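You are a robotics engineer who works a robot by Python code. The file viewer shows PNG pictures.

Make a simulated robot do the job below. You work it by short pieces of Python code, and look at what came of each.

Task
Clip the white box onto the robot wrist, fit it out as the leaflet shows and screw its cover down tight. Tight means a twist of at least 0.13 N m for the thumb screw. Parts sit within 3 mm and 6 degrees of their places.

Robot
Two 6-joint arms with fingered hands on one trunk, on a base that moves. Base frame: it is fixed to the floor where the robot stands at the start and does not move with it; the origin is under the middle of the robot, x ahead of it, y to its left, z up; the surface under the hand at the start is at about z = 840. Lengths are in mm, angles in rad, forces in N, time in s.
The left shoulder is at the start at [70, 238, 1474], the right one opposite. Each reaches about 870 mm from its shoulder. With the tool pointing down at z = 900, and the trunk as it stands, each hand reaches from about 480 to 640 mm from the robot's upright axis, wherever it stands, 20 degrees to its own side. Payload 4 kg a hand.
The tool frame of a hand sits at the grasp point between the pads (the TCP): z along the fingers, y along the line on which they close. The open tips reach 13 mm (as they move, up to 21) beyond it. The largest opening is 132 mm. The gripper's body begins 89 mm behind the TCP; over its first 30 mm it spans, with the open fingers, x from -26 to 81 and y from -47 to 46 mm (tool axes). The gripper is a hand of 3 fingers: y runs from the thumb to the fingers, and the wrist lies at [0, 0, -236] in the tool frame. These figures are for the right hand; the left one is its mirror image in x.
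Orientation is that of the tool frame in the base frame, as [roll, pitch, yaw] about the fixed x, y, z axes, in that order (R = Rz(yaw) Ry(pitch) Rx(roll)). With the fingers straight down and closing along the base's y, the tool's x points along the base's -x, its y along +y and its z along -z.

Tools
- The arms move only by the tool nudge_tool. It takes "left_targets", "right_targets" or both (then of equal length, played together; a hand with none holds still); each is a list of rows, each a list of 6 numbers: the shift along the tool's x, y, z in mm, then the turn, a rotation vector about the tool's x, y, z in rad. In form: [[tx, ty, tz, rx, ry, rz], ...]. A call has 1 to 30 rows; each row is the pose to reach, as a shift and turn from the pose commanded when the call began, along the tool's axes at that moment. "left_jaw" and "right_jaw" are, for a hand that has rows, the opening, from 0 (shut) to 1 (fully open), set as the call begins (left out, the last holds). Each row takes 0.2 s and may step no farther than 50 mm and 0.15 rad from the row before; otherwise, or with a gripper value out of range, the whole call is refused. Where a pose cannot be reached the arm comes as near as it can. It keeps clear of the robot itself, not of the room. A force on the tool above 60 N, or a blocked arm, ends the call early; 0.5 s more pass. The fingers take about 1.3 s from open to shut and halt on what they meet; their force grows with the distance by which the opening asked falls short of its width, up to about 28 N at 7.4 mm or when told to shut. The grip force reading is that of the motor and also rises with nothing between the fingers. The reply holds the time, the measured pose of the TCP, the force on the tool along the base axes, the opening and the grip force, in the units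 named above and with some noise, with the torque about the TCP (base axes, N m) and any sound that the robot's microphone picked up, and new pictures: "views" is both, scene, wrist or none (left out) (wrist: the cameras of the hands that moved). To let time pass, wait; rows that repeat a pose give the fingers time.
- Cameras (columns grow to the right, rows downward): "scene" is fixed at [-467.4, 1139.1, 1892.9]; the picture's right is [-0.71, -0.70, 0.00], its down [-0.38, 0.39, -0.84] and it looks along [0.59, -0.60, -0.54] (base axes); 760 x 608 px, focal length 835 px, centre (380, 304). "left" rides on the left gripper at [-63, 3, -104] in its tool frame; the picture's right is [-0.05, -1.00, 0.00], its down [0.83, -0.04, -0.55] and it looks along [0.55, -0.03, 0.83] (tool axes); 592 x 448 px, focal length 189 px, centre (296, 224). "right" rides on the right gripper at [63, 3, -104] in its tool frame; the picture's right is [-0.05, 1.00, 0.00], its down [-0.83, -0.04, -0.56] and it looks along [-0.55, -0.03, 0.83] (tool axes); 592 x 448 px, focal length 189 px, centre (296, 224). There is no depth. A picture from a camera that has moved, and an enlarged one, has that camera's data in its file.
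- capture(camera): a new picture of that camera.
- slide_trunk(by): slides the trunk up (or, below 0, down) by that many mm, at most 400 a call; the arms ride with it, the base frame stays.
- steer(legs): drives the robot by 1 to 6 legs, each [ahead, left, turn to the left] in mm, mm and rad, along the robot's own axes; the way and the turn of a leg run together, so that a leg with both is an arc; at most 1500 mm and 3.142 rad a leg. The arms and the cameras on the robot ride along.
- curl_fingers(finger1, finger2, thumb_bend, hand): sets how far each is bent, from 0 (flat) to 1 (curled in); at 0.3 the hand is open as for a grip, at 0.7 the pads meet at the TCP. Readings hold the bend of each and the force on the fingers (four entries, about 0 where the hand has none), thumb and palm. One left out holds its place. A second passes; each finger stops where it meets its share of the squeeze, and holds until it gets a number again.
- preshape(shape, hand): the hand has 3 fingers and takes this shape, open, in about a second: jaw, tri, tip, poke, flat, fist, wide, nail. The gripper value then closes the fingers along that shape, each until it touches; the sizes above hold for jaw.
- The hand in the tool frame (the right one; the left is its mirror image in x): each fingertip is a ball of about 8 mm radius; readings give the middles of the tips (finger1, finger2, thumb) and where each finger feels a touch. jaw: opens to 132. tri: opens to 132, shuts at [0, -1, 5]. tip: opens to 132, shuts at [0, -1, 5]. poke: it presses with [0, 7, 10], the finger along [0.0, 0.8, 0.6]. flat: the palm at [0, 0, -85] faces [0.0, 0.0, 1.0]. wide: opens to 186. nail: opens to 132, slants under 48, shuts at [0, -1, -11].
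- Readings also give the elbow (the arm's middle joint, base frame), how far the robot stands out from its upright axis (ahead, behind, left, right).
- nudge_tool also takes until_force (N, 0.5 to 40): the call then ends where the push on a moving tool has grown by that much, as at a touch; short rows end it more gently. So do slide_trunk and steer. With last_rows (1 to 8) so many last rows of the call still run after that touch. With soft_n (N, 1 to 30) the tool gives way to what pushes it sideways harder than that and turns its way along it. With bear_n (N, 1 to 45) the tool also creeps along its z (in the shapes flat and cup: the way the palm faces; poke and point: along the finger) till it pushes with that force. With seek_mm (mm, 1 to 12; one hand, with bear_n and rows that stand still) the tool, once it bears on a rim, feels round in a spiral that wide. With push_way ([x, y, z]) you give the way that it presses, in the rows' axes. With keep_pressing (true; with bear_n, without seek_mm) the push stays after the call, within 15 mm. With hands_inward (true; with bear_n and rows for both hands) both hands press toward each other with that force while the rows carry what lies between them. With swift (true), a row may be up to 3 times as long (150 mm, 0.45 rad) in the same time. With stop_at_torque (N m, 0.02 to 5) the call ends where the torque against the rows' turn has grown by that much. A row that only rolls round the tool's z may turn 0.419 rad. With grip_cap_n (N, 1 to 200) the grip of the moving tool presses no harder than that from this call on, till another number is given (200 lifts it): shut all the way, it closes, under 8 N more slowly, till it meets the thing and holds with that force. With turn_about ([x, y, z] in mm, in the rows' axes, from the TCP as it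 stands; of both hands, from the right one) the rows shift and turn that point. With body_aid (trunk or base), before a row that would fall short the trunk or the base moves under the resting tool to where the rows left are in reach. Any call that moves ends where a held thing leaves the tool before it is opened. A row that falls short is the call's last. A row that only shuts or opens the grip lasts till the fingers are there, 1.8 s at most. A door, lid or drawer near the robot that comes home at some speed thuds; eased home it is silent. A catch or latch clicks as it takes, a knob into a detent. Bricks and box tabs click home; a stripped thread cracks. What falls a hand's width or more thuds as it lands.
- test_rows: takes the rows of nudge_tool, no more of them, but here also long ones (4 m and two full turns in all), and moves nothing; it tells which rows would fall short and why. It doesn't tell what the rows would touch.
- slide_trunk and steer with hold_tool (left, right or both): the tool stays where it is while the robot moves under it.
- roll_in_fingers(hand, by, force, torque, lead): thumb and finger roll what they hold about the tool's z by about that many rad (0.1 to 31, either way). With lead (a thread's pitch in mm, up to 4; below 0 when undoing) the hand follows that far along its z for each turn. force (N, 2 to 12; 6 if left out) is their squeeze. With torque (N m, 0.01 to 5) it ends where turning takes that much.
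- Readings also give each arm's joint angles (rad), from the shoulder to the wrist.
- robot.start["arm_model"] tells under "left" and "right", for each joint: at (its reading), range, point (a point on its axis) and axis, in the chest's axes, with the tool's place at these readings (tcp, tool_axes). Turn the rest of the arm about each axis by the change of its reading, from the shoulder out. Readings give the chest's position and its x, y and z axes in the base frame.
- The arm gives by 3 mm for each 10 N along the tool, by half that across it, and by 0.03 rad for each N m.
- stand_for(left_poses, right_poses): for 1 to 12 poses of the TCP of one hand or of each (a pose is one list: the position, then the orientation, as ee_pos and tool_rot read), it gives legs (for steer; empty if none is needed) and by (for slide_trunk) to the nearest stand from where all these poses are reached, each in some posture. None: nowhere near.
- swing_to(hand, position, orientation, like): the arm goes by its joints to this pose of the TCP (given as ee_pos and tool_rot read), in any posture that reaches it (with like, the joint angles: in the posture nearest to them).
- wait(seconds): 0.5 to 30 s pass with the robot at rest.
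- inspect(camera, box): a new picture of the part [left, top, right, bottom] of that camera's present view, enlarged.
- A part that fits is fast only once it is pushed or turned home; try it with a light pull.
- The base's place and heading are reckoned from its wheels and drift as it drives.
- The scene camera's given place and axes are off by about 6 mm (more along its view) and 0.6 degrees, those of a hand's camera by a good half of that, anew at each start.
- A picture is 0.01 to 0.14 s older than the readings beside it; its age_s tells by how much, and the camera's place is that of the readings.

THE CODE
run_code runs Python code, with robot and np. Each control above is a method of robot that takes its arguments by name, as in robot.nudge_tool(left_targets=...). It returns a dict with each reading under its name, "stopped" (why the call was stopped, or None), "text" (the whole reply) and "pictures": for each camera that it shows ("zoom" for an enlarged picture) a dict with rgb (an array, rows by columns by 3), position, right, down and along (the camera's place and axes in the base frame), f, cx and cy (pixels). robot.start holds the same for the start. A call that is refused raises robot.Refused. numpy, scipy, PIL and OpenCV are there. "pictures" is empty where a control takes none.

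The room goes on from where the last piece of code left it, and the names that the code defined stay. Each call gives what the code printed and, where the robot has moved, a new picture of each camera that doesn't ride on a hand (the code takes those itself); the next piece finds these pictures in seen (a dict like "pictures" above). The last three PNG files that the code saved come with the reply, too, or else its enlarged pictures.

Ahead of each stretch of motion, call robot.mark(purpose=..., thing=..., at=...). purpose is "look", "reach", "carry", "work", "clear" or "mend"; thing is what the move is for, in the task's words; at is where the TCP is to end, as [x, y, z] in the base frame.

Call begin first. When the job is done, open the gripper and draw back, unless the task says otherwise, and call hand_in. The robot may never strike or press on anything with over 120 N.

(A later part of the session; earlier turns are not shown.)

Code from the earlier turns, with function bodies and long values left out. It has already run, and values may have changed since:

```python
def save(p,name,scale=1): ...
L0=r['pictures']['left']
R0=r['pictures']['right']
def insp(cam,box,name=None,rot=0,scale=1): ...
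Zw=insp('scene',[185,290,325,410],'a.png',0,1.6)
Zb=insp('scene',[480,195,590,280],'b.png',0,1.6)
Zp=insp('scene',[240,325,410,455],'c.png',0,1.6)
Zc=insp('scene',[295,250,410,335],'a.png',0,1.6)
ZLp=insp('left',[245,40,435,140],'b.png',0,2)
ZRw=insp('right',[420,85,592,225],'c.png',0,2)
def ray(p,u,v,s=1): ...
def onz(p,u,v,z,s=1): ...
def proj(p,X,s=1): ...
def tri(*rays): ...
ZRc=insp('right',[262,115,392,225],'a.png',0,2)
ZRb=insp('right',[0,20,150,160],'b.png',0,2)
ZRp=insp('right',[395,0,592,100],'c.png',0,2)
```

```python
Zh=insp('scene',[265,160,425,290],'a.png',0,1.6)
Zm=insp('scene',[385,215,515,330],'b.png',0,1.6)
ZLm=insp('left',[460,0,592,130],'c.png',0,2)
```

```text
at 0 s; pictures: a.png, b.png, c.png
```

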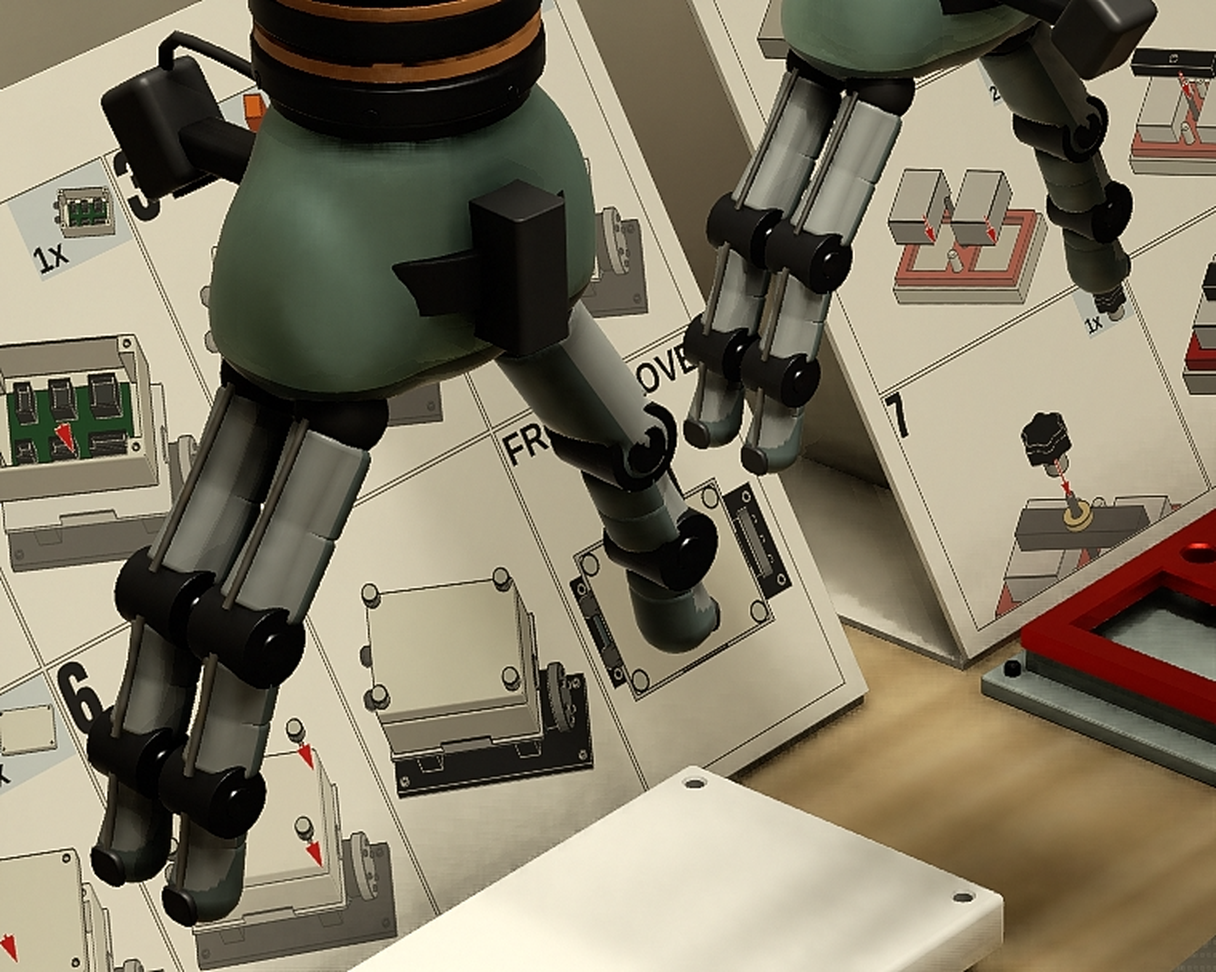

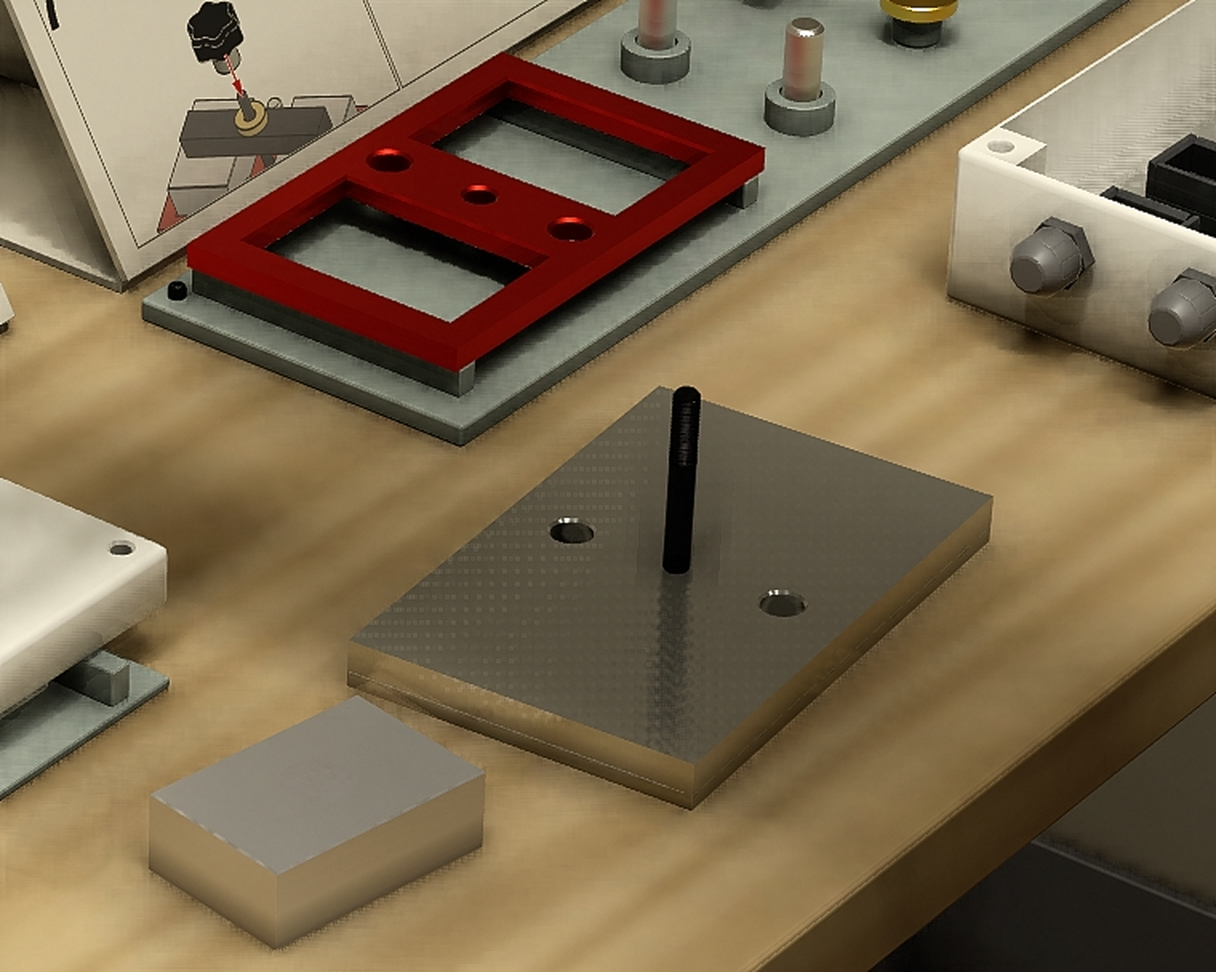

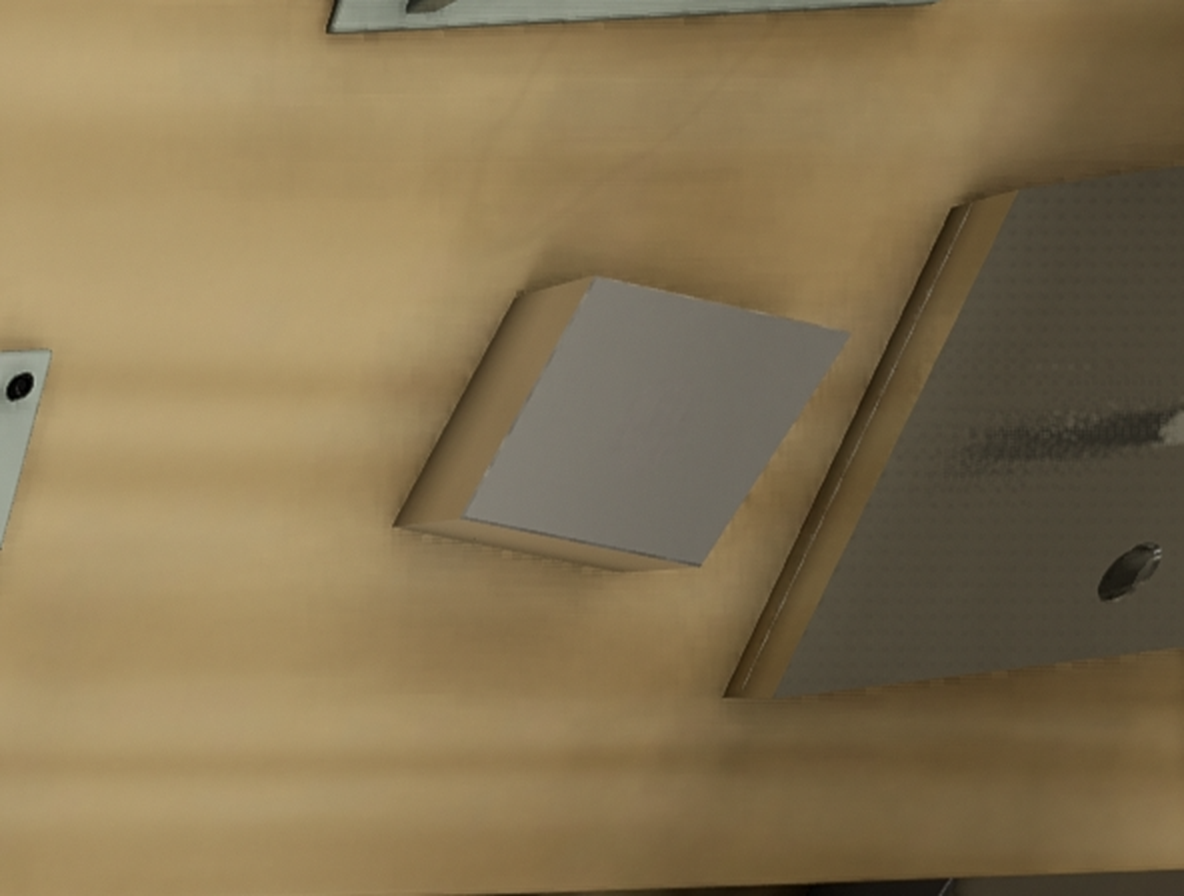

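```python
from scipy.optimize import least_squares
from scipy.spatial.transform import Rotation as Rot
def Rm(rpy): return Rot.from_euler('xyz',rpy).as_matrix()
CAL={'scene':np.zeros(6),'left':np.zeros(6),'right':np.zeros(6)}
def cor(p,cam,c=None):
    c=CAL[cam] if c is None else c
    B=np.stack([p['right'],p['down'],p['along']],1)
    U,_,Vt=np.linalg.svd(B);B=U@Vt
    B2=B@Rot.from_rotvec(c[3:]).as_matrix()
    q=dict(p);q['position']=np.array(p['position'])+B@c[:3];q['right'],q['down'],q['along']=B2.T
    return q
OBS=[]
def ob(name,p,cam,u,v,s,sig=1.5): OBS.append((name,p,cam,u,v,s,sig))
S=1.6
for n,a,b in [('ch_nr',(167,331),(1030,352)),('ch_nl',(987,217),(553,661)),('ch_fl',(939,722),(169,483)),('ch_fr',(257,801),(651,190))]:
    ob(n,ZRc,'right',*a,2); ob(n,Zc,'scene',*b,S)
ob('s_fr',ZLp,'left',1017,329,2);ob('s_fr',ZRp,'right',492,156,2);ob('s_fr',Zp,'scene',848,131,S)
ob('s_fl',ZLp,'left',789,339,2);ob('s_fl',ZRp,'right',873,91,2);ob('s_fl',Zp,'scene',698,236,S)
ob('s_nr',ZLp,'left',965,554,2);ob('s_nr',Zp,'scene',996,203,S)
ob('s_nl',ZLp,'left',755,563,2);ob('s_nl',Zp,'scene',847,312,S)
ob('pb_r',ZLp,'left',1110,236,2);ob('pb_r',ZRp,'right',109,399,2)
ob('pb_l',ZLp,'left',84,281,2);ob('pb_l',Zp,'scene',110,690,S)
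ob('pp_nr',ZLp,'left',1025,636,2);ob('pp_nr',Zp,'scene',1177,291,S)
ob('pp_nl',ZLp,'left',108,669,2);ob('pp_nl',Zp,'scene',386,897,S)
ob('pp_fl',ZLp,'left',60,253,2);ob('pp_fl',Zp,'scene',72,708,S)
ob('w_nr',ZRw,'right',821,155,2);ob('w_nr',Zw,'scene',1009,271,S)
ob('w_fr',ZRw,'right',505,798,2);ob('w_fr',Zw,'scene',626,85,S)
ob('w_nl',Zw,'scene',458,621,S);ob('w_fl',Zw,'scene',74,404,S)
ob('bh_fl',ZRb,'right',286,741,2);ob('bh_fl',Zb,'scene',180,428,S)
ob('bh_nl',Zb,'scene',596,581,S);ob('bh_nr',Zb,'scene',957,326,S);ob('bh_fr',Zb,'scene',552,188,S)
ob('gl_n',ZRb,'right',193,286,2,3);ob('gl_n',Zb,'scene',397,665,S,3)
ob('gl_f',ZRb,'right',382,560,2,3);ob('gl_f',Zb,'scene',216,598,S,3)
ob('d_nr',ZRb,'right',665,235,2);ob('d_nr',Zm,'scene',993,496,S)
ob('d_fr',ZRb,'right',989,779,2);ob('d_fr',Zm,'scene',660,386,S)
ob('d_nl',ZLm,'left',775,697,2);ob('d_nl',Zm,'scene',695,765,S);ob('d_nl',R0,'right',443,38,2)
ob('d_fl',ZLm,'left',1019,190,2);ob('d_fl',Zm,'scene',349,642,S);ob('d_fl',R0,'right',503,236,2)
ob('k_nl',ZLm,'left',464,517,2);ob('k_nl',Zm,'scene',279,874,S);ob('k_nl',R0,'right',647,96,2)
ob('k_nr',ZLm,'left',701,565,2);ob('k_nr',Zm,'scene',485,771,S);ob('k_nr',R0,'right',532,90,2)
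ob('k_fr',ZLm,'left',850,333,2);ob('k_fr',Zm,'scene',357,695,S);ob('k_fr',R0,'right',533,183,2)
ob('k_fl',ZLm,'left',596,277,2);ob('k_fl',Zm,'scene',150,795,S);ob('k_fl',R0,'right',639,190,2)
ob('t_k',ZLm,'left',394,525,2);ob('t_k',Zm,'scene',275,949,S)
ob('t_d',ZLm,'left',723,697,2);ob('t_d',Zm,'scene',692,809,S)
ob('t_b',ZRb,'right',555,742,2,3);ob('t_b',Zb,'scene',111,628,S,3)
GROUPS=[['ch_nr','ch_nl','ch_fl','ch_fr'],['s_fr','s_fl','s_nr','s_nl'],['pb_r','pb_l'],['pp_nr','pp_nl','pp_fl'],['w_nr','w_fr','w_nl','w_fl'],['bh_fl','bh_nl','bh_nr','bh_fr'],['gl_n','gl_f'],['d_nr','d_fr','d_nl','d_fl'],['k_nl','k_nr','k_fr','k_fl'],['t_k','t_d','t_b']]
RECTS=[['ch_nr','ch_nl','ch_fl','ch_fr'],['w_nr','w_nl','w_fl','w_fr'],['bh_nr','bh_nl','bh_fl','bh_fr'],['d_nr','d_nl','d_fl','d_fr']]
PT={}
def BA(extra=None,verbose=True):
    names=sorted({o[0] for o in OBS}); idx={n:i for i,n in enumerate(names)}
    x0=[CAL['scene'],CAL['left'],CAL['right']]
    for n in names:
        if n in PT: x0.append(PT[n]); continue
        os_=[o for o in OBS if o[0]==n]
        rs=[ray(cor(o[1],o[2]),o[3],o[4],o[5]) for o in os_]
        x0.append(tri(*rs)[0] if len(rs)>1 else onz(cor(os_[0][1],os_[0][2]),os_[0][3],os_[0][4],900,os_[0][5]))
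    x0=np.concatenate(x0)
    def res(x):
        C={'scene':x[:6],'left':x[6:12],'right':x[12:18]};P=x[18:].reshape(-1,3);r=[];cache={}
        for n,p,cam,u,v,s,sig in OBS:
            if id(p) not in cache: cache[id(p)]=cor(p,cam,C[cam])
            q=cache[id(p)]
            dist=np.linalg.norm(P[idx[n]]-q['position'])
            sg=np.hypot(sig,0.3*p['f']*s/dist)
            r+=list((proj(q,P[idx[n]],s)-[u,v])/sg)
        r+=list(C['scene']/[5,5,9,.008,.008,.008])
        for k in('left','right'): r+=list(C[k]/[2.5,2.5,3.5,.005,.005,.005])
        for g in GROUPS:
            z=np.array([P[idx[n]][2] for n in g]); r+=list((z-z.mean())/0.3)
        for g in RECTS:
            a,b,c,d=[P[idx[n]] for n in g]; r+=list((a+c-b-d)[:2]/0.3); r.append((np.linalg.norm(a-c)-np.linalg.norm(b-d))/0.3)
        if extra: r+=list(extra({n:P[i] for n,i in idx.items()},C))
        return np.array(r)
    s=least_squares(res,x0,x_scale=np.r_[[1,1,1,.002,.002,.002]*3,np.ones(len(x0)-18)],loss='soft_l1',f_scale=2)
    x=s.x
    CAL['scene'],CAL['left'],CAL['right']=x[:6],x[6:12],x[12:18]
    for n,i in idx.items(): PT[n]=x[18+3*i:21+3*i].copy()
    if verbose:
        for k in CAL: print(k,CAL[k][:3],np.degrees(CAL[k][3:]))
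        for i,o in enumerate(OBS):
            if np.abs(s.fun[2*i:2*i+2]).max()>2: print('res',o[0],o[2],s.fun[2*i:2*i+2])
        print('cost',s.cost,len(s.fun)-len(x))
BA(lambda P,C:[(P['t_k'][2]-840)/4])
for n in PT: print(n,PT[n])
for g in RECTS:
    a,b,c,d=[PT[n] for n in g]; print(g[0],(a+b+c+d)/4,np.linalg.norm(a-b),np.linalg.norm(b-c),np.degrees(np.arctan2(-(b-a)[0],(b-a)[1])))
st=robot.start
for h in('left','right'):
    print(h,proj(cor(Zh,'scene'),st[h+'_ee_pos']+np.array(st[h+'_fingertips'])@Rm(st[h+'_tool_rot']).T,S))
    print(proj(cor({'left':L0,'right':R0}[h],h),st[h+'_ee_pos']+np.array(st[h+'_fingertips'])@Rm(st[h+'_tool_rot']).T,2))
```

```text
scene [2.88 2.69 1.87] [-0.14  0.73  0.2 ]
left [-0.16  0.79 -2.15] [ 0.26 -0.2   0.08]
right [ 0.2  -0.02  2.78] [-0.33 -0.03 -0.19]
cost 13.723636117487779 87
bh_fl [ 604.1  -408.53  892.64]
bh_fr [ 614.34 -567.69  892.6 ]
bh_nl [ 494.85 -415.59  892.66]
bh_nr [ 505.12 -574.73  892.66]
ch_fl [749.01  88.81 876.  ]
ch_fr [762.13 -69.96 876.16]
ch_nl [640.01  79.83 876.08]
ch_nr [653.1  -78.96 876.08]
d_fl [ 598.34 -112.32  855.16]
d_fr [ 625.65 -279.09  855.22]
d_nl [ 490.67 -129.99  855.33]
d_nr [ 517.93 -296.76  855.37]
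gl_f [ 571.08 -381.22  872.78]
gl_n [ 523.51 -384.27  872.8 ]
k_fl [575.07  -7.24 865.08]
k_fr [567.88 -80.97 865.09]
k_nl [526.12  -3.18 865.08]
k_nr [519.14 -76.44 865.12]
pb_l [523.68 434.64 851.32]
pb_r [549.25 123.79 851.09]
pp_fl [530.21 442.59 846.93]
pp_nl [416.68 433.13 847.  ]
pp_nr [443.58 107.36 847.04]
s_fl [515.9  227.92 893.94]
s_fr [521.04 163.5  893.95]
s_nl [461.39 223.56 893.9 ]
s_nr [466.94 159.06 893.91]
t_b [ 612.63 -400.16  841.04]
t_d [ 490.32 -129.56  841.09]
t_k [526.37  -2.94 841.1 ]
w_fl [721.64 432.43 933.26]
w_fr [737.21 248.62 933.19]
w_nl [586.41 421.01 933.25]
w_nr [601.96 237.18 933.39]
ch_nr [701.06   4.93 876.08] 159.32968836666242 109.36814320184145 4.71242946576676
w_nr [661.8  334.81 933.27] 184.4931707397596 135.70464530246883 4.8329122819685075
bh_nr [ 554.6  -491.63  892.64] 159.47093445895217 109.48080122140951 3.694717557835212
d_nr [ 558.15 -204.54  855.27] 168.9869636754349 109.10398400287043 9.283974992982177
left [[134.77 848.62]
 [205.17 886.25]
 [680.42 611.84]]
[[353.94 385.61]
 [371.67 447.22]
 [810.25 440.92]]
right [[ 778.35  446.78]
 [ 716.57  415.11]
 [1103.29  261.93]]
[[831.03 373.53]
 [812.34 442.14]
 [365.44 430.95]]
at 0 s; pictures: none, as the robot has not moved
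```

```python
def frame(c,ang):
    a=np.radians(ang); return np.array([[np.cos(a),-np.sin(a),0],[np.sin(a),np.cos(a),0],[0,0,1]])
def loc(X,c,ang): return (np.asarray(X)-c)@frame(c,ang)
cB=np.array([554.6,-491.63,841]);aB=3.69
q=cor(Zb,'scene')
print('box top corners');
for uv in [(126,437),(608,612),(1009,328),(543,166)]: print(loc(onz(q,*uv,892.6,S),cB,aB))
print('bottom')
for uv in [(111,628),(591,808),(984,520)]: print(loc(onz(q,*uv,841,S),cB,aB))
print('post',[loc(onz(q,*uv,892.6,S),cB,aB) for uv in [(503,192),(567,212),(603,190)]])
q=cor(ZRc,'right');cC=np.array([701.06,4.93,841]);aC=4.71
print('cover',[loc(onz(q,*uv,875,2),cC,aC) for uv in [(111,291),(1042,155),(977,752),(226,837)]])
q=cor(Zc,'scene')
for z in (855,858,860,862): print(z,loc(onz(q,562,769,z,S),cC,aC),loc(onz(q,114,560,z,S),cC,aC),loc(onz(q,1087,421,z,S),cC,aC))
q=cor(Zw,'scene');cW=np.array([661.8,334.81,933.3]);aW=4.83
for uv in [(277,292),(456,190),(655,493),(831,383),(213,480),(306,537),(763,150),(853,198)]: print('tab base',loc(onz(q,*uv,933.3,S),cW,aW))
for uv in [(268,252),(445,147),(652,459),(828,345),(212,446),(301,497),(768,113),(859,159)]: print('tab top',loc(onz(q,*uv,943.3,S),cW,aW))
# plugs
tops={'orange':([(103,300),(180,297),(188,425),(118,428)],[(214,521),(291,566),(233,606),(155,560)]),
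'black':([(285,285),(384,282),(383,421),(291,425)],[(365,413),(448,457),(378,506),(293,460)]),
'blue':([(501,282),(558,281),(551,409),(497,413)],[(494,328),(570,370),(532,394),(455,353)]),
'gbig':([(128,549),(253,545),(256,602),(134,607)],[(428,609),(468,630),(359,708),(318,686)]),
'red':([(337,542),(387,540),(387,598),(340,600)],[(537,515),(580,538),(541,564),(497,541)]),
'gsmall':([(475,535),(553,533),(550,591),(473,593)],[(670,431),(712,452),(652,499),(609,476)])}
qa=cor(ZLp,'left');qb=cor(Zp,'scene')
PL={}
for n,(a,b) in tops.items():
    # scene order: far-right, near-right, near-left, far-left ; left cam: far-left, far-right, near-right, near-left
    b=[b[3],b[0],b[1],b[2]]
    P=np.array([tri(ray(qa,*u,2),ray(qb,*v,S))[0] for u,v in zip(a,b)])
    PL[n]=P.mean(0)
    print(n,P.mean(0),'wy',(np.linalg.norm(P[0]-P[1])+np.linalg.norm(P[2]-P[3]))/2,'wx',(np.linalg.norm(P[0]-P[3])+np.linalg.norm(P[2]-P[1]))/2)
```

```text
box top corners
[61.86 91.2  51.6 ]
[-64.08  89.86  51.6 ]
[-64.26 -86.92  51.6 ]
[ 62.34 -88.2   51.6 ]
bottom
[63.3  88.14  0.  ]
[-63.94  86.5    0.  ]
[-64.08 -88.81   0.  ]
post [array([ 62.29, -70.14,  51.6 ]), array([ 45.14, -71.05,  51.6 ]), array([ 44.71, -86.6 ,  51.6 ])]
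cover [array([-63.5 , -89.29,  34.  ]), array([-64.26,  89.13,  34.  ]), array([64.36, 89.34, 34.  ]), array([ 64.39, -88.89,  34.  ])]
855 [-61.48  85.51  14.  ] [65.78 86.36 14.  ] [-61.28 -91.92  14.  ]
858 [-64.42  88.81  17.  ] [62.48 89.66 17.  ] [-64.21 -88.1   17.  ]
860 [-66.37  91.01  19.  ] [60.28 91.86 19.  ] [-66.17 -85.56  19.  ]
862 [-68.33  93.21  21.  ] [58.07 94.06 21.  ] [-68.13 -83.01  21.  ]
tab base [65.85 29.08  0.  ]
tab base [ 65.26 -30.19   0.  ]
tab base [-67.14  28.58   0.  ]
tab base [-67.69 -30.12   0.  ]
tab base [17.97 91.59  0.  ]
tab base [-16.25  92.84   0.  ]
tab base [ 18.22 -92.58   0.  ]
tab base [-15.07 -91.38   0.  ]
tab top [68.98 27.86 10.  ]
tab top [ 70.15 -32.18  10.  ]
tab top [-67.18  28.58  10.  ]
tab top [-66.3  -31.35  10.  ]
tab top [17.29 91.05 10.  ]
tab top [-14.42  91.4   10.  ]
tab top [ 18.16 -95.22  10.  ]
tab top [-14.73 -94.7   10.  ]
orange [501.34 411.07 893.77] wy 21.17039923522423 wx 28.964115721182996
black [505.88 356.81 894.43] wy 27.236596121979566 wx 31.463997829096
blue [510.22 302.38 894.35] wy 15.883096180212586 wx 28.844180259008553
gbig [449.03 399.17 885.68] wy 39.570022574946705 wx 15.392001619991792
red [453.32 345.16 890.23] wy 15.262911997179284 wx 15.527569268324477
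gsmall [457.39 297.65 885.54] wy 24.31229816317454 wx 15.579349523177857
at 0 s; pictures: none, as the robot has not moved
```

```python
AM=robot.start['arm_model']
def fk(h,q):
    m=AM[h];R=np.eye(3);t=np.zeros(3);pts=[]
    for i in range(7):
        a=np.array(m['axis'][i]);p=np.array(m['point'][i])
        pts.append(R@p+t)
        if np.linalg.norm(a)<.5: continue
        Ri=Rot.from_rotvec(a/np.linalg.norm(a)*(q[i]-m['at'][i])).as_matrix()
        t=t+R@(p-Ri@p);R=R@Ri
    return R@np.array(m['tcp'])+t,R@np.array(m['tool_axes']).T,pts
def ik(h,p,R,q0):
    rg=np.array(AM[h]['range']);ii=[0,1,3,4,5,6]
    def f(x):
        q=np.zeros(7);q[ii]=x;pp,RR,_=fk(h,q)
        return np.r_[pp-p,200*Rot.from_matrix(R.T@RR).as_rotvec()]
    s=least_squares(f,np.clip(np.array(q0)[ii],rg[ii,0]+1e-3,rg[ii,1]-1e-3),bounds=(rg[ii,0],rg[ii,1]),max_nfev=40)
    q=np.zeros(7);q[ii]=s.x
    return q,np.linalg.norm(s.fun),np.min(np.minimum(q-rg[:,0],rg[:,1]-q)[ii])
def Rdown(deg): # tool down, tool y at this angle from base +y (ccw seen from above)
    return frame(0,deg)@np.diag([-1.,1,-1])
q0=st['right_joint angles']
for dz in (-560,-470,-380,-280):
    print('TCP z rel chest',dz)
    for x in range(300,720,50):
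        row=''
        for y in range(150,-551,-50):
            q,e,m=ik('right',np.array([x,y,dz]),Rdown(0),q0)
            row+=('  . ' if e>1 else ' %3d'%(m*100))
        print(x,row)
q=cor(L0,'left')
for uv in [(310,335),(400,525),(415,572),(640,310),(780,320),(635,435),(960,320),(885,422)]: print(uv,onz(q,*uv,0,2),onz(q,*uv,250,2))
for uv in [(508,275),(470,0),(1184,251)]: print('table',onz(q,*uv,841,2))
sc=cor(robot.start['pictures']['scene'],'scene')
for uv in [(178,598),(537,462),(420,398)]: print('leg',onz(sc,*uv,0))
for uv in [(103,345),(296,465),(600,231)]: print('tbl',onz(sc,*uv,841))
```

```text
TCP z rel chest -560
300   .   .   .   .   .   .    1  22  38  42  50  60  72  72  74
350   .   .   .   .   .   .    7  25  35  38  44  52  60  67  73
400   .   .   .   .   .   .   12  27  35  36  41  47  53  59  64
450   .   .   .   .   .    4  16  29  37  38  41  46  51  57  63
500   .   .   .   .    0   9  20  31  41  43  45  49  55  61  57
550   .   .   .    0   6  14  22  32  42  51  54  59  64  23  . 
600   .   .   .   .   .   15  25  33  41  50  38  .   .   .   . 
650   .   .   .   .   .   .   .   .   .   .   .   .   .   .   . 
700   .   .   .   .   .   .   .   .   .   .   .   .   .   .   . 
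TCP z rel chest -470
300   .   .   .   .   .   .   .   12   9  17  33  41  48  .   . 
350   .   .   .   .   .   .   .    8   6  12  24  39  55  68  76
400   .   .   .   .   .   .    2   8   6  10  17  27  37  46  52
450   .   .   .   .   .   .   10  10   9  11  16  23  30  36  42
500   .   .   .   .   .    2  15  14  14  15  19  24  29  35  41
550   .   .   .   .    0   9  19  22  21  22  25  29  35  41  51
600   .   .   .    0   6  14  22  32  33  34  37  41  49  17  . 
650   .   .   .   .   .   .   25  33  41  43  15  .   .   .   . 
700   .   .   .   .   .   .   .   .   .   .   .   .   .   .   . 
TCP z rel chest -380
300   .   .   .   .   .   .   .   .   .    0  14  .   .   .   . 
350   .   .   .   .   .   .   .   .   .   .   11  36  .   .   . 
400   .   .   .   .   .   .   .   .   .   .   .   13  29  43  51
450   .   .   .   .   .   .   .   .   .   .   .    2  12  20  26
500   .   .   .   .   .   .   .   .   .   .   .    1   8  14  20
550   .   .   .   .   .    3   0  .   .   .    1   5  11  17  25
600   .   .   .   .    2  10  10   8   7   8  11  15  21  30  38
650   .   .   .   .    8  15  24  24  23  25  28  35  28  .   . 
700   .   .   .   .   .   .   .   .   .   .   .   .   .   .   . 
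TCP z rel chest -280
300   .   .   .   .   .   .   .   .   .   .   .   .   .   .   . 
350   .   .   .   .   .   .   .   .   .   .    4  .   .   .   . 
400   .   .   .   .   .   .   .   .   .   .   .    0  25  .   . 
450   .   .   .   .   .   .   .   .   .   .   .   .   .    2   8
500   .   .   .   .   .   .   .   .   .   .   .   .   .   .   . 
550   .   .   .   .   .   .   .   .   .   .   .   .   .   .    2
600   .   .   .   .   .   .   .   .   .   .   .   .   .    6  17
650   .   .   .    0   6   7   3   0   0   1   4  10  18  .   . 
700   .   .   .   .   .   .   .   30  31  19  .   .   .   .   . 
(310, 335) [  20.34 1327.52    0.  ] [ 105.38 1144.69  250.  ]
(400, 525) [-899.52 1225.71    0.  ] [-640.63 1062.12  250.  ]
(415, 572) [-1249.89  1226.08     0.  ] [-924.78 1062.43  250.  ]
(640, 310) [161.87 182.32   0.  ] [220.15 215.94 250.  ]
(780, 320) [ 152.67 -301.28    0.  ] [ 212.69 -176.26  250.  ]
(635, 435) [-332.62  143.51    0.  ] [-180.88  184.46  250.  ]
(960, 320) [ 183.25 -917.97    0.  ] [ 237.49 -676.39  250.  ]
(885, 422) [-221.92 -852.68    0.  ] [ -91.1  -623.45  250.  ]
table [389.74 454.87 841.  ]
table [605.97 471.53 841.  ]
table [ 453.04 -314.56  841.  ]
leg [918.04 464.9    0.  ]
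leg [ 525.07 -636.77    0.  ]
leg [1007.72 -615.2     0.  ]
tbl [952.18 503.13 841.  ]
tbl [385.11 456.35 841.  ]
tbl [ 466.49 -686.71  841.  ]
at 0 s; pictures: none, as the robot has not moved
```

```python
qL=st['left_joint angles']
for dz in (-600,-500,-400,-300):
    print('TCP z rel chest',dz, 'y from 500 to -250')
    for x in range(250,720,50):
        row=''
        for y in range(500,-251,-50):
            q,e,m=ik('left',np.array([x,y,dz]),Rdown(0),qL)
            row+=('  . ' if e>1 else ' %3d'%(m*100))
        print(x,row)
```

```text
TCP z rel chest -600 y from 500 to -250
250   59  44  29  13  .   .   .   .   .   .   .   .   .   .   .   . 
300   52  39  26  10  .   .   .   .   .   .   .   .   .   .   .   . 
350   43  33  21   7  .   .   .   .   .   .   .   .   .   .   .   . 
400   34  25  15   3  .   .   .   .   .   .   .   .   .   .   .   . 
450   24  17   8  .   .   .   .   .   .   .   .   .   .   .   .   . 
500   13   9  .   .   .   .   .   .   .   .   .   .   .   .   .   . 
550   .   .   .   .   .   .   .   .   .   .   .   .   .   .   .   . 
600   .   .   .   .   .   .   .   .   .   .   .   .   .   .   .   . 
650   .   .   .   .   .   .   .   .   .   .   .   .   .   .   .   . 
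700   .   .   .   .   .   .   .   .   .   .   .   .   .   .   .   . 
TCP z rel chest -500 y from 500 to -250
250   .   .   38  31  10  .   .   .   .   .   .   .   .   .   .   . 
300   54  59  49  30   7  .   .   .   .   .   .   .   .   .   .   . 
350   65  55  40  23  .   .   .   .   .   .   .   .   .   .   .   . 
400   50  .   30  .   .   .   .   .   .   .   .   .   .   .   .   . 
450   38  .   .   .   .   .   .   .   .   .   .   .   .   .   .   . 
500   .   .   .   .   .   .   .   .   .   .   .   .   .   .   .   . 
550   .   .   .   .   .   .   .   .   .   .   .   .   .   .   .   . 
600   .   .   .   .   .   .   .   .   .   .   .   .   .   .   .   . 
650   .   .   .   .   .   .   .   .   .   .   .   .   .   .   .   . 
700   .   .   .   .   .   .   .   .   .   .   .   .   .   .   .   . 
TCP z rel chest -400 y from 500 to -250
250   .   .   .   .    0  .   .   .   .   .   .   .   .   .   .   . 
300   .   .   .   19   1  .   .   .   .   .   .   .   .   .   .   . 
350   .   50  35  18  .   .   .   .   .   .   .   .   .   .   .   . 
400   30  27  20   0  .   .   .   .   .   .   .   .   .   .   .   . 
450   14  15   3  .   .   .   .   .   .   .   .   .   .   .   .   . 
500    0   1  .   .   .   .   .   .   .   .   .   .   .   .   .   . 
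550   .   .   .   .   .   .   .   .   .   .   .   .   .   .   .   . 
600   .   .   .   .   .   .   .   .   .   .   .   .   .   .   .   . 
650   .   .   .   .   .   .   .   .   .   .   .   .   .   .   .   . 
700   .   .   .   .   .   .   .   .   .   .   .   .   .   .   .   . 
TCP z rel chest -300 y from 500 to -250
250   .   .   .   .   .   .   .   .   .   .   .   .   .   .   .   . 
300   .   .   .   .   .   .   .   .   .   .   .   .   .   .   .   . 
350   .   .   .   20   0  .   .   .   .   .   .   .   .   .   .   . 
400   61  54  40  12  .   .   .   .   .   .   .   .   .   .   .   . 
450   40  28  13  .   .   .   .   .   .   .   .   .   .   .   .   . 
500   18   9  .   .   .   .   .   .   .   .   .   .   .   .   .   . 
550    4  .   .   .   .   .   .   .   .   .   .   .   .   .   .   . 
600   .   .   .   .   .   .   .   .   .   .   .   .   .   .   .   . 
650   .   .   .   .   .   .   .   .   .   .   .   .   .   .   .   . 
700   .   .   .   .   .   .   .   .   .   .   .   .   .   .   .   .
at 0 s; pictures: none, as the robot has not moved
```

```python
def onplane(p,u,v,P0,n,s=1):
    o,d=ray(p,u,v,s); return o+d*((np.asarray(P0)-o)@n)/(d@n)
q=cor(Zh,'scene');RL=Rm(st['left_tool_rot']);pL=np.array(st['left_ee_pos'])
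for nm,uv,x in [('base',(370,425),24),('pip',(283,655),24),('dip',(247,808),23),('nail',(182,905),12),('tpip',(645,455),13),('tdip',(697,555),12)]:
    print(nm,(onplane(q,*uv,pL+RL@[x,0,0],RL[:,0],S)-pL)@RL)
cW=np.array([661.8,334.81,933.3]);aW=4.83
def W(x,y,z): return cW+frame(0,aW)@np.array([x,y,0])+[0,0,z-cW[2]]
targets=[W(0,0,975),W(0,0,1040)]+[W(a,b,z) for a in(-55,55) for b in (-80,80) for z in (1010,1065)]
for n in PL: targets+=[np.r_[PL[n][:2],880],np.r_[PL[n][:2],945]]
for n in ('s_fl','s_fr','s_nl','s_nr'): targets+=[np.r_[PT[n][:2],885],np.r_[PT[n][:2],950]]
cov=[np.array([701,5,865.]),np.array([701,5,940.])]
# fast closed check by table: margins on a grid in the chest frame (yaw-free)
from scipy.interpolate import RegularGridInterpolator as RGI
gx=np.arange(200,721,40);gy=np.arange(-680,41,40);gz=np.arange(-660,-379,40)
G=np.zeros((len(gx),len(gy),len(gz)))
import time;t0=time.time()
def pos_ik(h,pw,q0):
    m=AM[h]
    def f(x):
        q=np.array([x[0],x[1],0,x[2],0,0,0]);return fk(h,q)[2][5]-pw
    q=np.array([q0[0],q0[1],q0[3]])
    for it in range(12):
        e=f(q)
        if np.linalg.norm(e)<.2: break
        J=np.stack([(f(q+1e-4*v)-e)/1e-4 for v in np.eye(3)],1)
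        d=-np.linalg.solve(J.T@J+25*np.eye(3),J.T@e);q=q+d*min(1,.5/np.abs(d).max())
    return q,np.linalg.norm(f(q))
def margin(p):
    q,e=pos_ik('right',np.asarray(p)+[0,0,236.4],[.6,0,0,1.2])
    if e>1: return -e/100
    pts=fk('right',[q[0],q[1],0,q[2],0,0,0])[2];fa=pts[5]-pts[4];fa/=np.linalg.norm(fa)
    wp=np.arccos(-fa[2])
    return min(q[0]+1.15,q[1]+.401,q[2]-.45,2.51-q[2],2.007-wp)
print(margin([500,-200,-560]),margin([600,-200,-470]),time.time()-t0)
```

```text
base [ 24.    34.93 -92.17]
pip [ 24.    61.06 -49.69]
dip [ 23.    72.06 -17.93]
nail [12.   81.85  5.73]
tpip [ 13.   -52.17 -48.91]
tdip [ 12.   -68.3  -17.96]
0.3110252514297641 0.3244128347323327 0.008316278457641602
at 0 s; pictures: none, as the robot has not moved
```

```python
for i,x in enumerate(gx):
    for j,y in enumerate(gy):
        for k,z in enumerate(gz): G[i,j,k]=margin([x,y,z])
GI=RGI((gx,gy,gz),G,bounds_error=False,fill_value=-1)
def score(T,bx,by,hd,cz):
    P=(np.array(T)-[bx+4,by+2,cz])@frame(0,hd); return GI(P).min()
for name,T in (('all',targets+cov),('nocover',targets)):
    out=[]
    for cz in (1473,1492):
      for hd in range(0,61,10):
        best=max((score(T,bx,by,hd,cz),bx,by) for bx in range(0,330,15) for by in range(150,700,15))
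        print(name,cz,hd,np.round(best,2))
```

```text
all 1473 0 [ -0.08 225.   570.  ]
all 1473 10 [ -0.07 165.   510.  ]
all 1473 20 [ -0.05  90.   420.  ]
all 1473 30 [  0.01  30.   315.  ]
all 1473 40 [  0.06   0.   255.  ]
all 1473 50 [  0.07  15.   165.  ]
all 1473 60 [  0.08   0.   150.  ]
all 1492 0 [ -0.09 240.   570.  ]
all 1492 10 [ -0.06 180.   510.  ]
all 1492 20 [ -0.04 120.   435.  ]
all 1492 30 [  0.03  45.   315.  ]
all 1492 40 [  0.09  15.   255.  ]
all 1492 50 [  0.1   0.  210. ]
all 1492 60 [  0.13   0.   150.  ]
nocover 1473 0 [  0.03  60.   540.  ]
nocover 1473 10 [  0.04  30.   495.  ]
nocover 1473 20 [  0.07  15.   615.  ]
nocover 1473 30 [  0.05   0.   330.  ]
nocover 1473 40 [  0.06   0.   255.  ]
nocover 1473 50 [  0.07  15.   165.  ]
nocover 1473 60 [  0.09   0.   180.  ]
nocover 1492 0 [  0.06  90.   555.  ]
nocover 1492 10 [  0.08 120.   690.  ]
nocover 1492 20 [  0.14  30.   630.  ]
nocover 1492 30 [  0.08  15.   330.  ]
nocover 1492 40 [  0.09  15.   255.  ]
nocover 1492 50 [  0.1   0.  210. ]
nocover 1492 60 [  0.13   0.   180.  ]
at 0 s; pictures: none, as the robot has not moved
```

```python
names=['W975','W1040']+[f'hole{a},{b},{z}' for a in(-55,55) for b in (-80,80) for z in (1010,1065)]+[n+s for n in PL for s in('lo','hi')]+[n+s for n in ('s_fl','s_fr','s_nl','s_nr') for s in('lo','hi')]+['covlo','covhi']
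T=np.array(targets+cov)
for cz in (1473,1492):
  for hd in range(40,91,10):
    best=max((score(T,bx,by,hd,cz),bx,by) for bx in range(-100,200,8) for by in range(-100,400,8))
    P=(T-[best[1]+4,best[2]+2,cz])@frame(0,hd);m=np.array([margin(p) for p in P]);o=np.argsort(m)[:5]
    print(cz,hd,np.round(best,2),[(names[i],round(m[i],2)) for i in o])
```

```text
1473 40 [  0.06   4.   244.  ] [('hole55,80,1010', np.float64(0.05)), ('hole-55,-80,1065', np.float64(0.06)), ('hole-55,80,1065', np.float64(0.06)), ('W1040', np.float64(0.17)), ('gbighi', np.float64(0.18))]
1473 50 [  0.07  20.   156.  ] [('hole-55,80,1065', np.float64(0.07)), ('hole-55,-80,1065', np.float64(0.07)), ('hole55,80,1010', np.float64(0.08)), ('W1040', np.float64(0.17)), ('hole55,-80,1065', np.float64(0.18))]
1473 60 [  0.1  -4.  132. ] [('hole-55,80,1065', np.float64(0.1)), ('hole55,80,1010', np.float64(0.12)), ('W1040', np.float64(0.23)), ('hole-55,80,1010', np.float64(0.24)), ('redhi', np.float64(0.26))]
1473 70 [ -0. 132. -52.] [('covhi', np.float64(-0.01)), ('hole-55,-80,1065', np.float64(-0.0)), ('hole55,80,1010', np.float64(0.06)), ('hole-55,80,1065', np.float64(0.13)), ('hole55,-80,1065', np.float64(0.14))]
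1473 80 [  -0.31   84.   -100.  ] [('covhi', np.float64(-0.37)), ('hole55,80,1010', np.float64(-0.32)), ('hole55,80,1065', np.float64(-0.05)), ('orangelo', np.float64(0.15)), ('hole-55,-80,1065', np.float64(0.22))]
1473 90 [ -1. 196. 396.] [('hole55,-80,1065', np.float64(-3.91)), ('hole55,-80,1010', np.float64(-3.64)), ('covhi', np.float64(-3.02)), ('W1040', np.float64(-2.77)), ('hole55,80,1065', np.float64(-2.75))]
1492 40 [  0.08  20.   252.  ] [('hole-55,80,1065', np.float64(0.08)), ('hole-55,-80,1065', np.float64(0.1)), ('gbighi', np.float64(0.16)), ('covlo', np.float64(0.19)), ('W1040', np.float64(0.19))]
1492 50 [  0.11  -4.   212.  ] [('hole-55,80,1065', np.float64(0.1)), ('hole55,80,1010', np.float64(0.16)), ('covlo', np.float64(0.16)), ('W1040', np.float64(0.24)), ('hole-55,-80,1065', np.float64(0.26))]
1492 60 [  0.13   4.   140.  ] [('hole-55,80,1065', np.float64(0.13)), ('hole55,80,1010', np.float64(0.17)), ('W1040', np.float64(0.27)), ('hole-55,80,1010', np.float64(0.28)), ('redhi', np.float64(0.32))]
1492 70 [  0.08 116.   -28.  ] [('covhi', np.float64(-0.17)), ('hole-55,-80,1065', np.float64(0.09)), ('hole55,80,1010', np.float64(0.11)), ('hole-55,80,1065', np.float64(0.15)), ('W1040', np.float64(0.2))]
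1492 80 [  -0.22  124.   -100.  ] [('hole55,80,1010', np.float64(-0.23)), ('covhi', np.float64(-0.13)), ('orangelo', np.float64(0.12)), ('hole55,80,1065', np.float64(0.13)), ('hole-55,-80,1065', np.float64(0.19))]
1492 90 [ -1. 196. 396.] [('hole55,-80,1065', np.float64(-3.83)), ('hole55,-80,1010', np.float64(-3.51)), ('hole55,80,1065', np.float64(-2.66)), ('W1040', np.float64(-2.66)), ('hole55,80,1010', np.float64(-2.24))]
at 0 s; pictures: none, as the robot has not moved
```

```python
def ikw(p,deg,stand=(0,0,0,1473.4),q0=None):
    bx,by,hd,cz=stand
    pc=(np.asarray(p,float)-[bx+4,by+2,cz])@frame(0,hd)
    best=None
    for j7 in (-2,0,2):
        qq=np.array([.6,0,0,1.2,0,-1.5,j7]) if q0 is None else q0
        r=ik('right',pc,Rdown(deg-hd),qq)
        if best is None or r[1]<best[1]: best=r
    return best[0],round(best[1],1),round(best[2],2)
ST=(4,140,60,1492)
for d in (-86.3,93.7):
    print(d,ikw([555,-492,883],d,(0,0,0,1433)),ikw([555,-492,980],d),ikw(W(0,0,975),d,ST))
for d in (-85,5,95,185):
    print(d,ikw([500,350,885],d,ST),ikw([701,5,865],d,ST),ikw(W(55,80,1010),d,ST),ikw(W(-55,-80,1010),d,ST))
# leaflet corners
q=cor(R0,'right')
print(tri(ray(q,467,447,2),ray(cor(Zh,'scene'),868,690,S)))
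print(tri(ray(q,1035,776,2),ray(sc,201.5,198.5)))
print(onz(cor(Zh,'scene'),965,665,841,S))
print(onz(sc,470,195,860),onz(sc,503,197,890))
print(robot.test_rows(right_targets=[[82,-448,206,0,0,1.5]])['text'])
print(robot.test_rows(right_targets=[[82,-448,206,0,0,-1.63]])['text'])
```

```text
-86.3 (array([ 0.73,  0.43,  0.  ,  0.49,  0.33, -1.28, -0.46]), np.float64(0.0), np.float64(0.45)) (array([ 0.62,  0.48,  0.  ,  0.84,  0.38, -1.52, -0.38]), np.float64(0.0), np.float64(0.49)) (array([ 0.34,  0.52,  0.  ,  1.18,  0.48, -1.57,  0.79]), np.float64(0.0), np.float64(0.44))
93.7 (array([ 0.73,  0.43,  0.  ,  0.49,  0.33, -1.28,  2.68]), np.float64(0.0), np.float64(0.32)) (array([ 0.62,  0.48,  0.  ,  0.84,  0.38, -1.52,  2.76]), np.float64(0.0), np.float64(0.24)) (array([ 0.34,  0.52,  0.  ,  1.18,  0.48, -1.57, -2.35]), np.float64(0.0), np.float64(0.44))
-85 (array([ 0.06,  0.21,  0.  ,  1.41,  0.21, -1.47,  0.93]), np.float64(0.0), np.float64(0.53)) (array([-0.24,  0.9 ,  0.  ,  0.86,  1.19, -0.96,  0.29]), np.float64(0.0), np.float64(0.83)) (array([ 0.8 ,  0.4 ,  0.  ,  0.62,  0.27, -1.47,  0.64]), np.float64(0.0), np.float64(0.54)) (array([-0.07,  0.8 ,  0.  ,  1.66,  0.8 , -1.57,  1.03]), np.float64(0.0), np.float64(0.44))
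5 (array([ 0.06,  0.21,  0.  ,  1.41,  0.21, -1.47, -0.64]), np.float64(0.0), np.float64(0.53)) (array([-0.24,  0.9 ,  0.  ,  0.86,  1.19, -0.96, -1.28]), np.float64(0.0), np.float64(0.83)) (array([ 0.8 ,  0.4 ,  0.  ,  0.62,  0.27, -1.47, -0.93]), np.float64(0.0), np.float64(0.54)) (array([-0.07,  0.8 ,  0.  ,  1.66,  0.8 , -1.57, -0.54]), np.float64(0.0), np.float64(0.44))
95 (array([ 0.06,  0.21,  0.  ,  1.41,  0.21, -1.47, -2.22]), np.float64(0.0), np.float64(0.53)) (array([-0.24,  0.9 ,  0.  ,  0.86,  1.19, -0.96, -2.85]), np.float64(0.0), np.float64(0.15)) (array([ 0.8 ,  0.4 ,  0.  ,  0.62,  0.27, -1.47, -2.5 ]), np.float64(0.0), np.float64(0.5)) (array([-0.07,  0.8 ,  0.  ,  1.66,  0.8 , -1.57, -2.11]), np.float64(0.0), np.float64(0.44))
185 (array([ 0.06,  0.21,  0.  ,  1.41,  0.21, -1.47,  2.5 ]), np.float64(0.0), np.float64(0.5)) (array([-0.24,  0.9 ,  0.  ,  0.86,  1.19, -0.96,  1.86]), np.float64(0.0), np.float64(0.83)) (array([ 0.8 ,  0.4 ,  0.  ,  0.62,  0.27, -1.47,  2.21]), np.float64(0.0), np.float64(0.54)) (array([-0.07,  0.8 ,  0.  ,  1.66,  0.8 , -1.57,  2.6 ]), np.float64(0.0), np.float64(0.4))
(array([ 800.46, -190.18,  845.87]), [0.3, 0.3])
(array([ 914.14,  239.  , 1104.95]), [1.3, 1.3])
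[ 794.92 -231.86  841.  ]
[ 827.12 -584.75  860.  ] [ 717.1  -587.74  890.  ]
right hand would fall short: row 1 (row 1: the arm is stretched; short by 29.0 mm and 0.087 rad; the last pose is in reach with the trunk moved by -150.0 mm; with body_aid the robot looks for a place from which the rows are in reach)
right fingertips at the last pose, as now bent (base frame): [[627.0, -475.0, 879.0], [628.0, -499.0, 879.0], [479.0, -498.0, 880.0]]
right hand would fall short: row 1 (row 1: joint 6 at its end (1 is at the shoulder); short by 115.0 mm and 0.384 rad; the last pose is in reach with the trunk moved by -150.0 mm; with body_aid the robot looks for a place from which the rows are in reach)
right fingertips at the last pose, as now bent (base frame): [[481.0, -509.0, 879.0], [479.0, -485.0, 879.0], [629.0, -488.0, 880.0]]
at 0 s; pictures: scene
```

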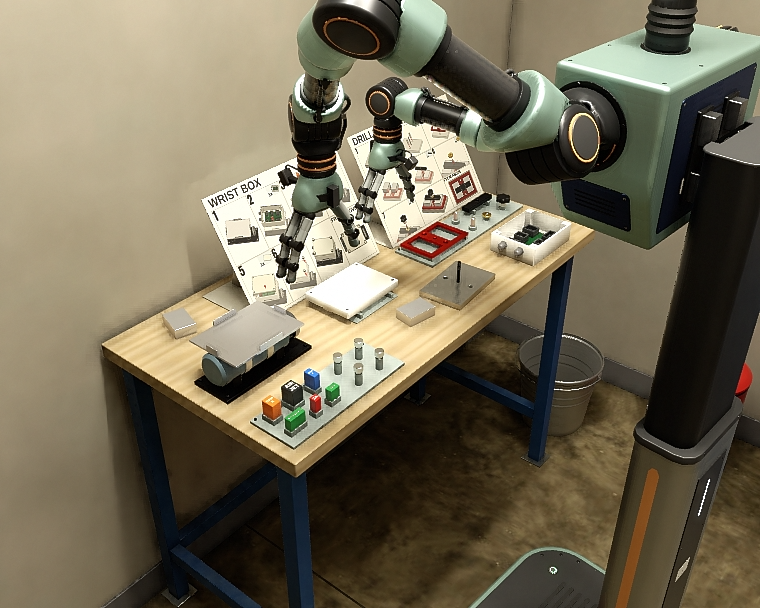

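```python
from scipy.spatial.transform import Slerp
LAST=dict(robot.start)
def upd(r):
    for k,v in r.items():
        if k not in('pictures',): LAST[k]=v
    return r
def pose(h='right'): return np.array(LAST[h+'_ee_pos'],float),Rm(LAST[h+'_tool_rot'])
def yaw_of(R): return np.degrees(np.arctan2(-R[0,1],R[1,1]))
def show(r,h='right'):
    p,R=pose(h)
    print('t',r.get('t'),'stop:',r.get('stopped'),'| pos',p,'yaw %.2f'%yaw_of(R),'z-axis',np.round(R[:,2],3).tolist(),'F',r.get(h+'_wrist_force'),'M',r.get(h+'_moment'),'w',r.get(h+'_grip_width'),'gf',r.get(h+'_finger_force'))
    known=('t:','left_','right_ee','right_tool','right_wrist_force','right_moment','right_grip','right_finger_force','right_shape','right_bend','right_elbow','stands out','chest axes','trunk travel','chest position','robot x')
    for l in r['text'].split('\n'):
        if not l.startswith(known): print('   ',l)
def path_rows(wps,Rt=None,h='right',vmax=42,wmax=.13,rot_span=(0,1),blend=25,nmin=2):
    p0,R0_=pose(h); Rt=R0_ if Rt is None else Rt
    pts=[p0]+[np.asarray(w,float) for w in wps]
    # polyline with rounded corners
    dense=[pts[0]]
    for i in range(1,len(pts)):
        if i<len(pts)-1:
            a,b,c=pts[i-1],pts[i],pts[i+1]
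            la,lc=np.linalg.norm(b-a),np.linalg.norm(c-b);r=min(blend,la/2,lc/2)
            s,e=b+(a-b)/la*r,b+(c-b)/lc*r
            for t in np.linspace(0,1,9): dense.append((1-t)**2*s+2*t*(1-t)*b+t*t*e)
        else: dense.append(pts[i])
    dense=np.array(dense);cum=np.r_[0,np.cumsum(np.linalg.norm(np.diff(dense,axis=0),axis=1)+1e-9)]
    rv=Rot.from_matrix(R0_.T@Rt).as_rotvec();ang=np.linalg.norm(rv)
    for n in range(nmin,31):
        tt=np.arange(1,n+1)/n
        k=min(.5,2.5/n) # ramp share
        def prof(t): return np.where(t<k,t*t/(2*k),np.where(t>1-k,1-k-(1-t)**2/(2*k),t-k/2))/(1-k)
        s=prof(tt)
        P=np.stack([np.interp(s*cum[-1],cum,dense[:,j]) for j in range(3)],1)
        u=np.clip((s-rot_span[0])/(rot_span[1]-rot_span[0]),0,1)
        if np.linalg.norm(np.diff(np.vstack([p0,P]),axis=0),axis=1).max()<=vmax and (np.diff(np.r_[0,u])*ang).max()<=wmax: break
    return [list(map(float,np.r_[(P[i]-p0)@R0_,rv*u[i]])) for i in range(len(P))]
def go(wps,Rt=None,jaw=None,h='right',vmax=42,wmax=.13,rot_span=(0,1),blend=25,nmin=2,test=False,**kw):
    rows=path_rows(wps,Rt,h,vmax,wmax,rot_span,blend,nmin)
    if test: print(len(rows),robot.test_rows(**{h+'_targets':rows})['text']);return
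    a={h+'_targets':rows}
    if jaw is not None: a[h+'_jaw']=float(jaw)
    r=upd(robot.nudge_tool(**a,**kw));show(r,h);return r
def cap(cam='right',name=None,scale=2):
    r=robot.capture(camera=cam);p=r['pictures'][cam]
    if name: save(p,name,scale)
    return p
go([[555,-492,1000]],Rdown(-86.3),test=True)
robot.mark(purpose='reach',thing='white box',at=[555,-492,882])
r=upd(robot.preshape(shape='wide',hand='right'));show(r)
r=go([[555,-492,1000]],Rdown(-86.3))
H1=cap('right','a.png')
print(r['text'])
```

```text
15 every row is in reach
right fingertips at the last pose, as now bent (base frame): [[628.0, -476.0, 996.0], [629.0, -500.0, 996.0], [480.0, -498.0, 996.0]]
t 0.9 stop: None | pos [ 637.5  -44.1 1089. ] yaw -0.09 z-axis [-0.002, -0.003, -1.0] F [0.1, 0.6, 0.2] M [-0.01, 0.02, 0.03] w 185.0 gf 0.1
    right_finger forces: [0.1, 0.0, 0.0, 0.0, 0.0, 0.0]
    right_fingertips: [[12.2, 102.1, -11.7], [-11.9, 102.3, -12.4], [-0.3, -101.1, -15.0]]
    right_joint angles: [0.93, -0.344, 0.0, 0.738, -0.204, -1.695, -1.318]
t 5.0 stop: None | pos [ 552.2 -491.7  998.4] yaw -86.26 z-axis [-0.005, 0.004, -1.0] F [-0.4, -0.1, -0.2] M [-0.01, -0.04, 0.0] w 185.1 gf 0.1
    right_finger forces: [0.1, 0.0, 0.1, 0.1, 0.0, 0.0]
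    right_fingertips: [[12.2, 100.9, -12.9], [-11.2, 101.7, -13.1], [-0.3, -100.8, -16.3]]
    right_joint angles: [0.586, 0.504, 0.0, 0.949, 0.419, -1.599, -0.351]
    right joints allow a turn about the tool's z of: [3.316, -2.618]
t: 5.0
left_ee_pos: [404.8, 357.7, 1219.5]
left_tool_rot: [-3.14, -0.001, 3.14]
left_wrist_force: [0.0, 0.1, -0.7]
left_moment: [0.01, 0.05, 0.0]
left_grip_width: 131.8
left_finger_force: 0.0
left_shape: jaw
left_bend: [0.3, 0.3, 0.3]
left_finger forces: [0.1, 0.0, 0.0, 0.1, 0.1, 0.0]
left_fingertips: [[-11.8, 74.3, 5.4], [11.0, 74.6, 4.8], [-0.2, -74.8, 3.5]]
left_joint angles: [-0.428, 2.37, 0.0, 2.157, -1.11, 0.787, -0.997]
left_elbow: [188.8, 461.8, 1668.3]
right_ee_pos: [552.2, -491.7, 998.4]
right_tool_rot: [-3.137, -0.004, 1.636]
right_wrist_force: [-0.4, -0.1, -0.2]
right_moment: [-0.01, -0.04, 0.0]
right_grip_width: 185.1
right_finger_force: 0.1
right_shape: wide
right_bend: [0.02, 0.02, 0.0]
right_finger forces: [0.1, 0.0, 0.1, 0.1, 0.0, 0.0]
right_fingertips: [[12.2, 100.9, -12.9], [-11.2, 101.7, -13.1], [-0.3, -100.8, -16.3]]
right_joint angles: [0.586, 0.504, 0.0, 0.949, 0.419, -1.599, -0.351]
right_elbow: [252.6, -392.8, 1258.6]
right joints allow a turn about the tool's z of: [3.316, -2.618]
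trunk travel left (down, up): [-919.0, 21.0]
robot x, y, heading: [0.5, 0.4, 0.0]
stands out: [666.0, 235.0, 540.0, 539.0]
chest position: [3.6, -0.4, 1473.0]
chest axes: [[1.0, 0.0, -0.0026], [0.0, 1.0, 0.0001], [0.0026, -0.0001, 1.0]]
at 5 s; pictures: scene, a.png
```

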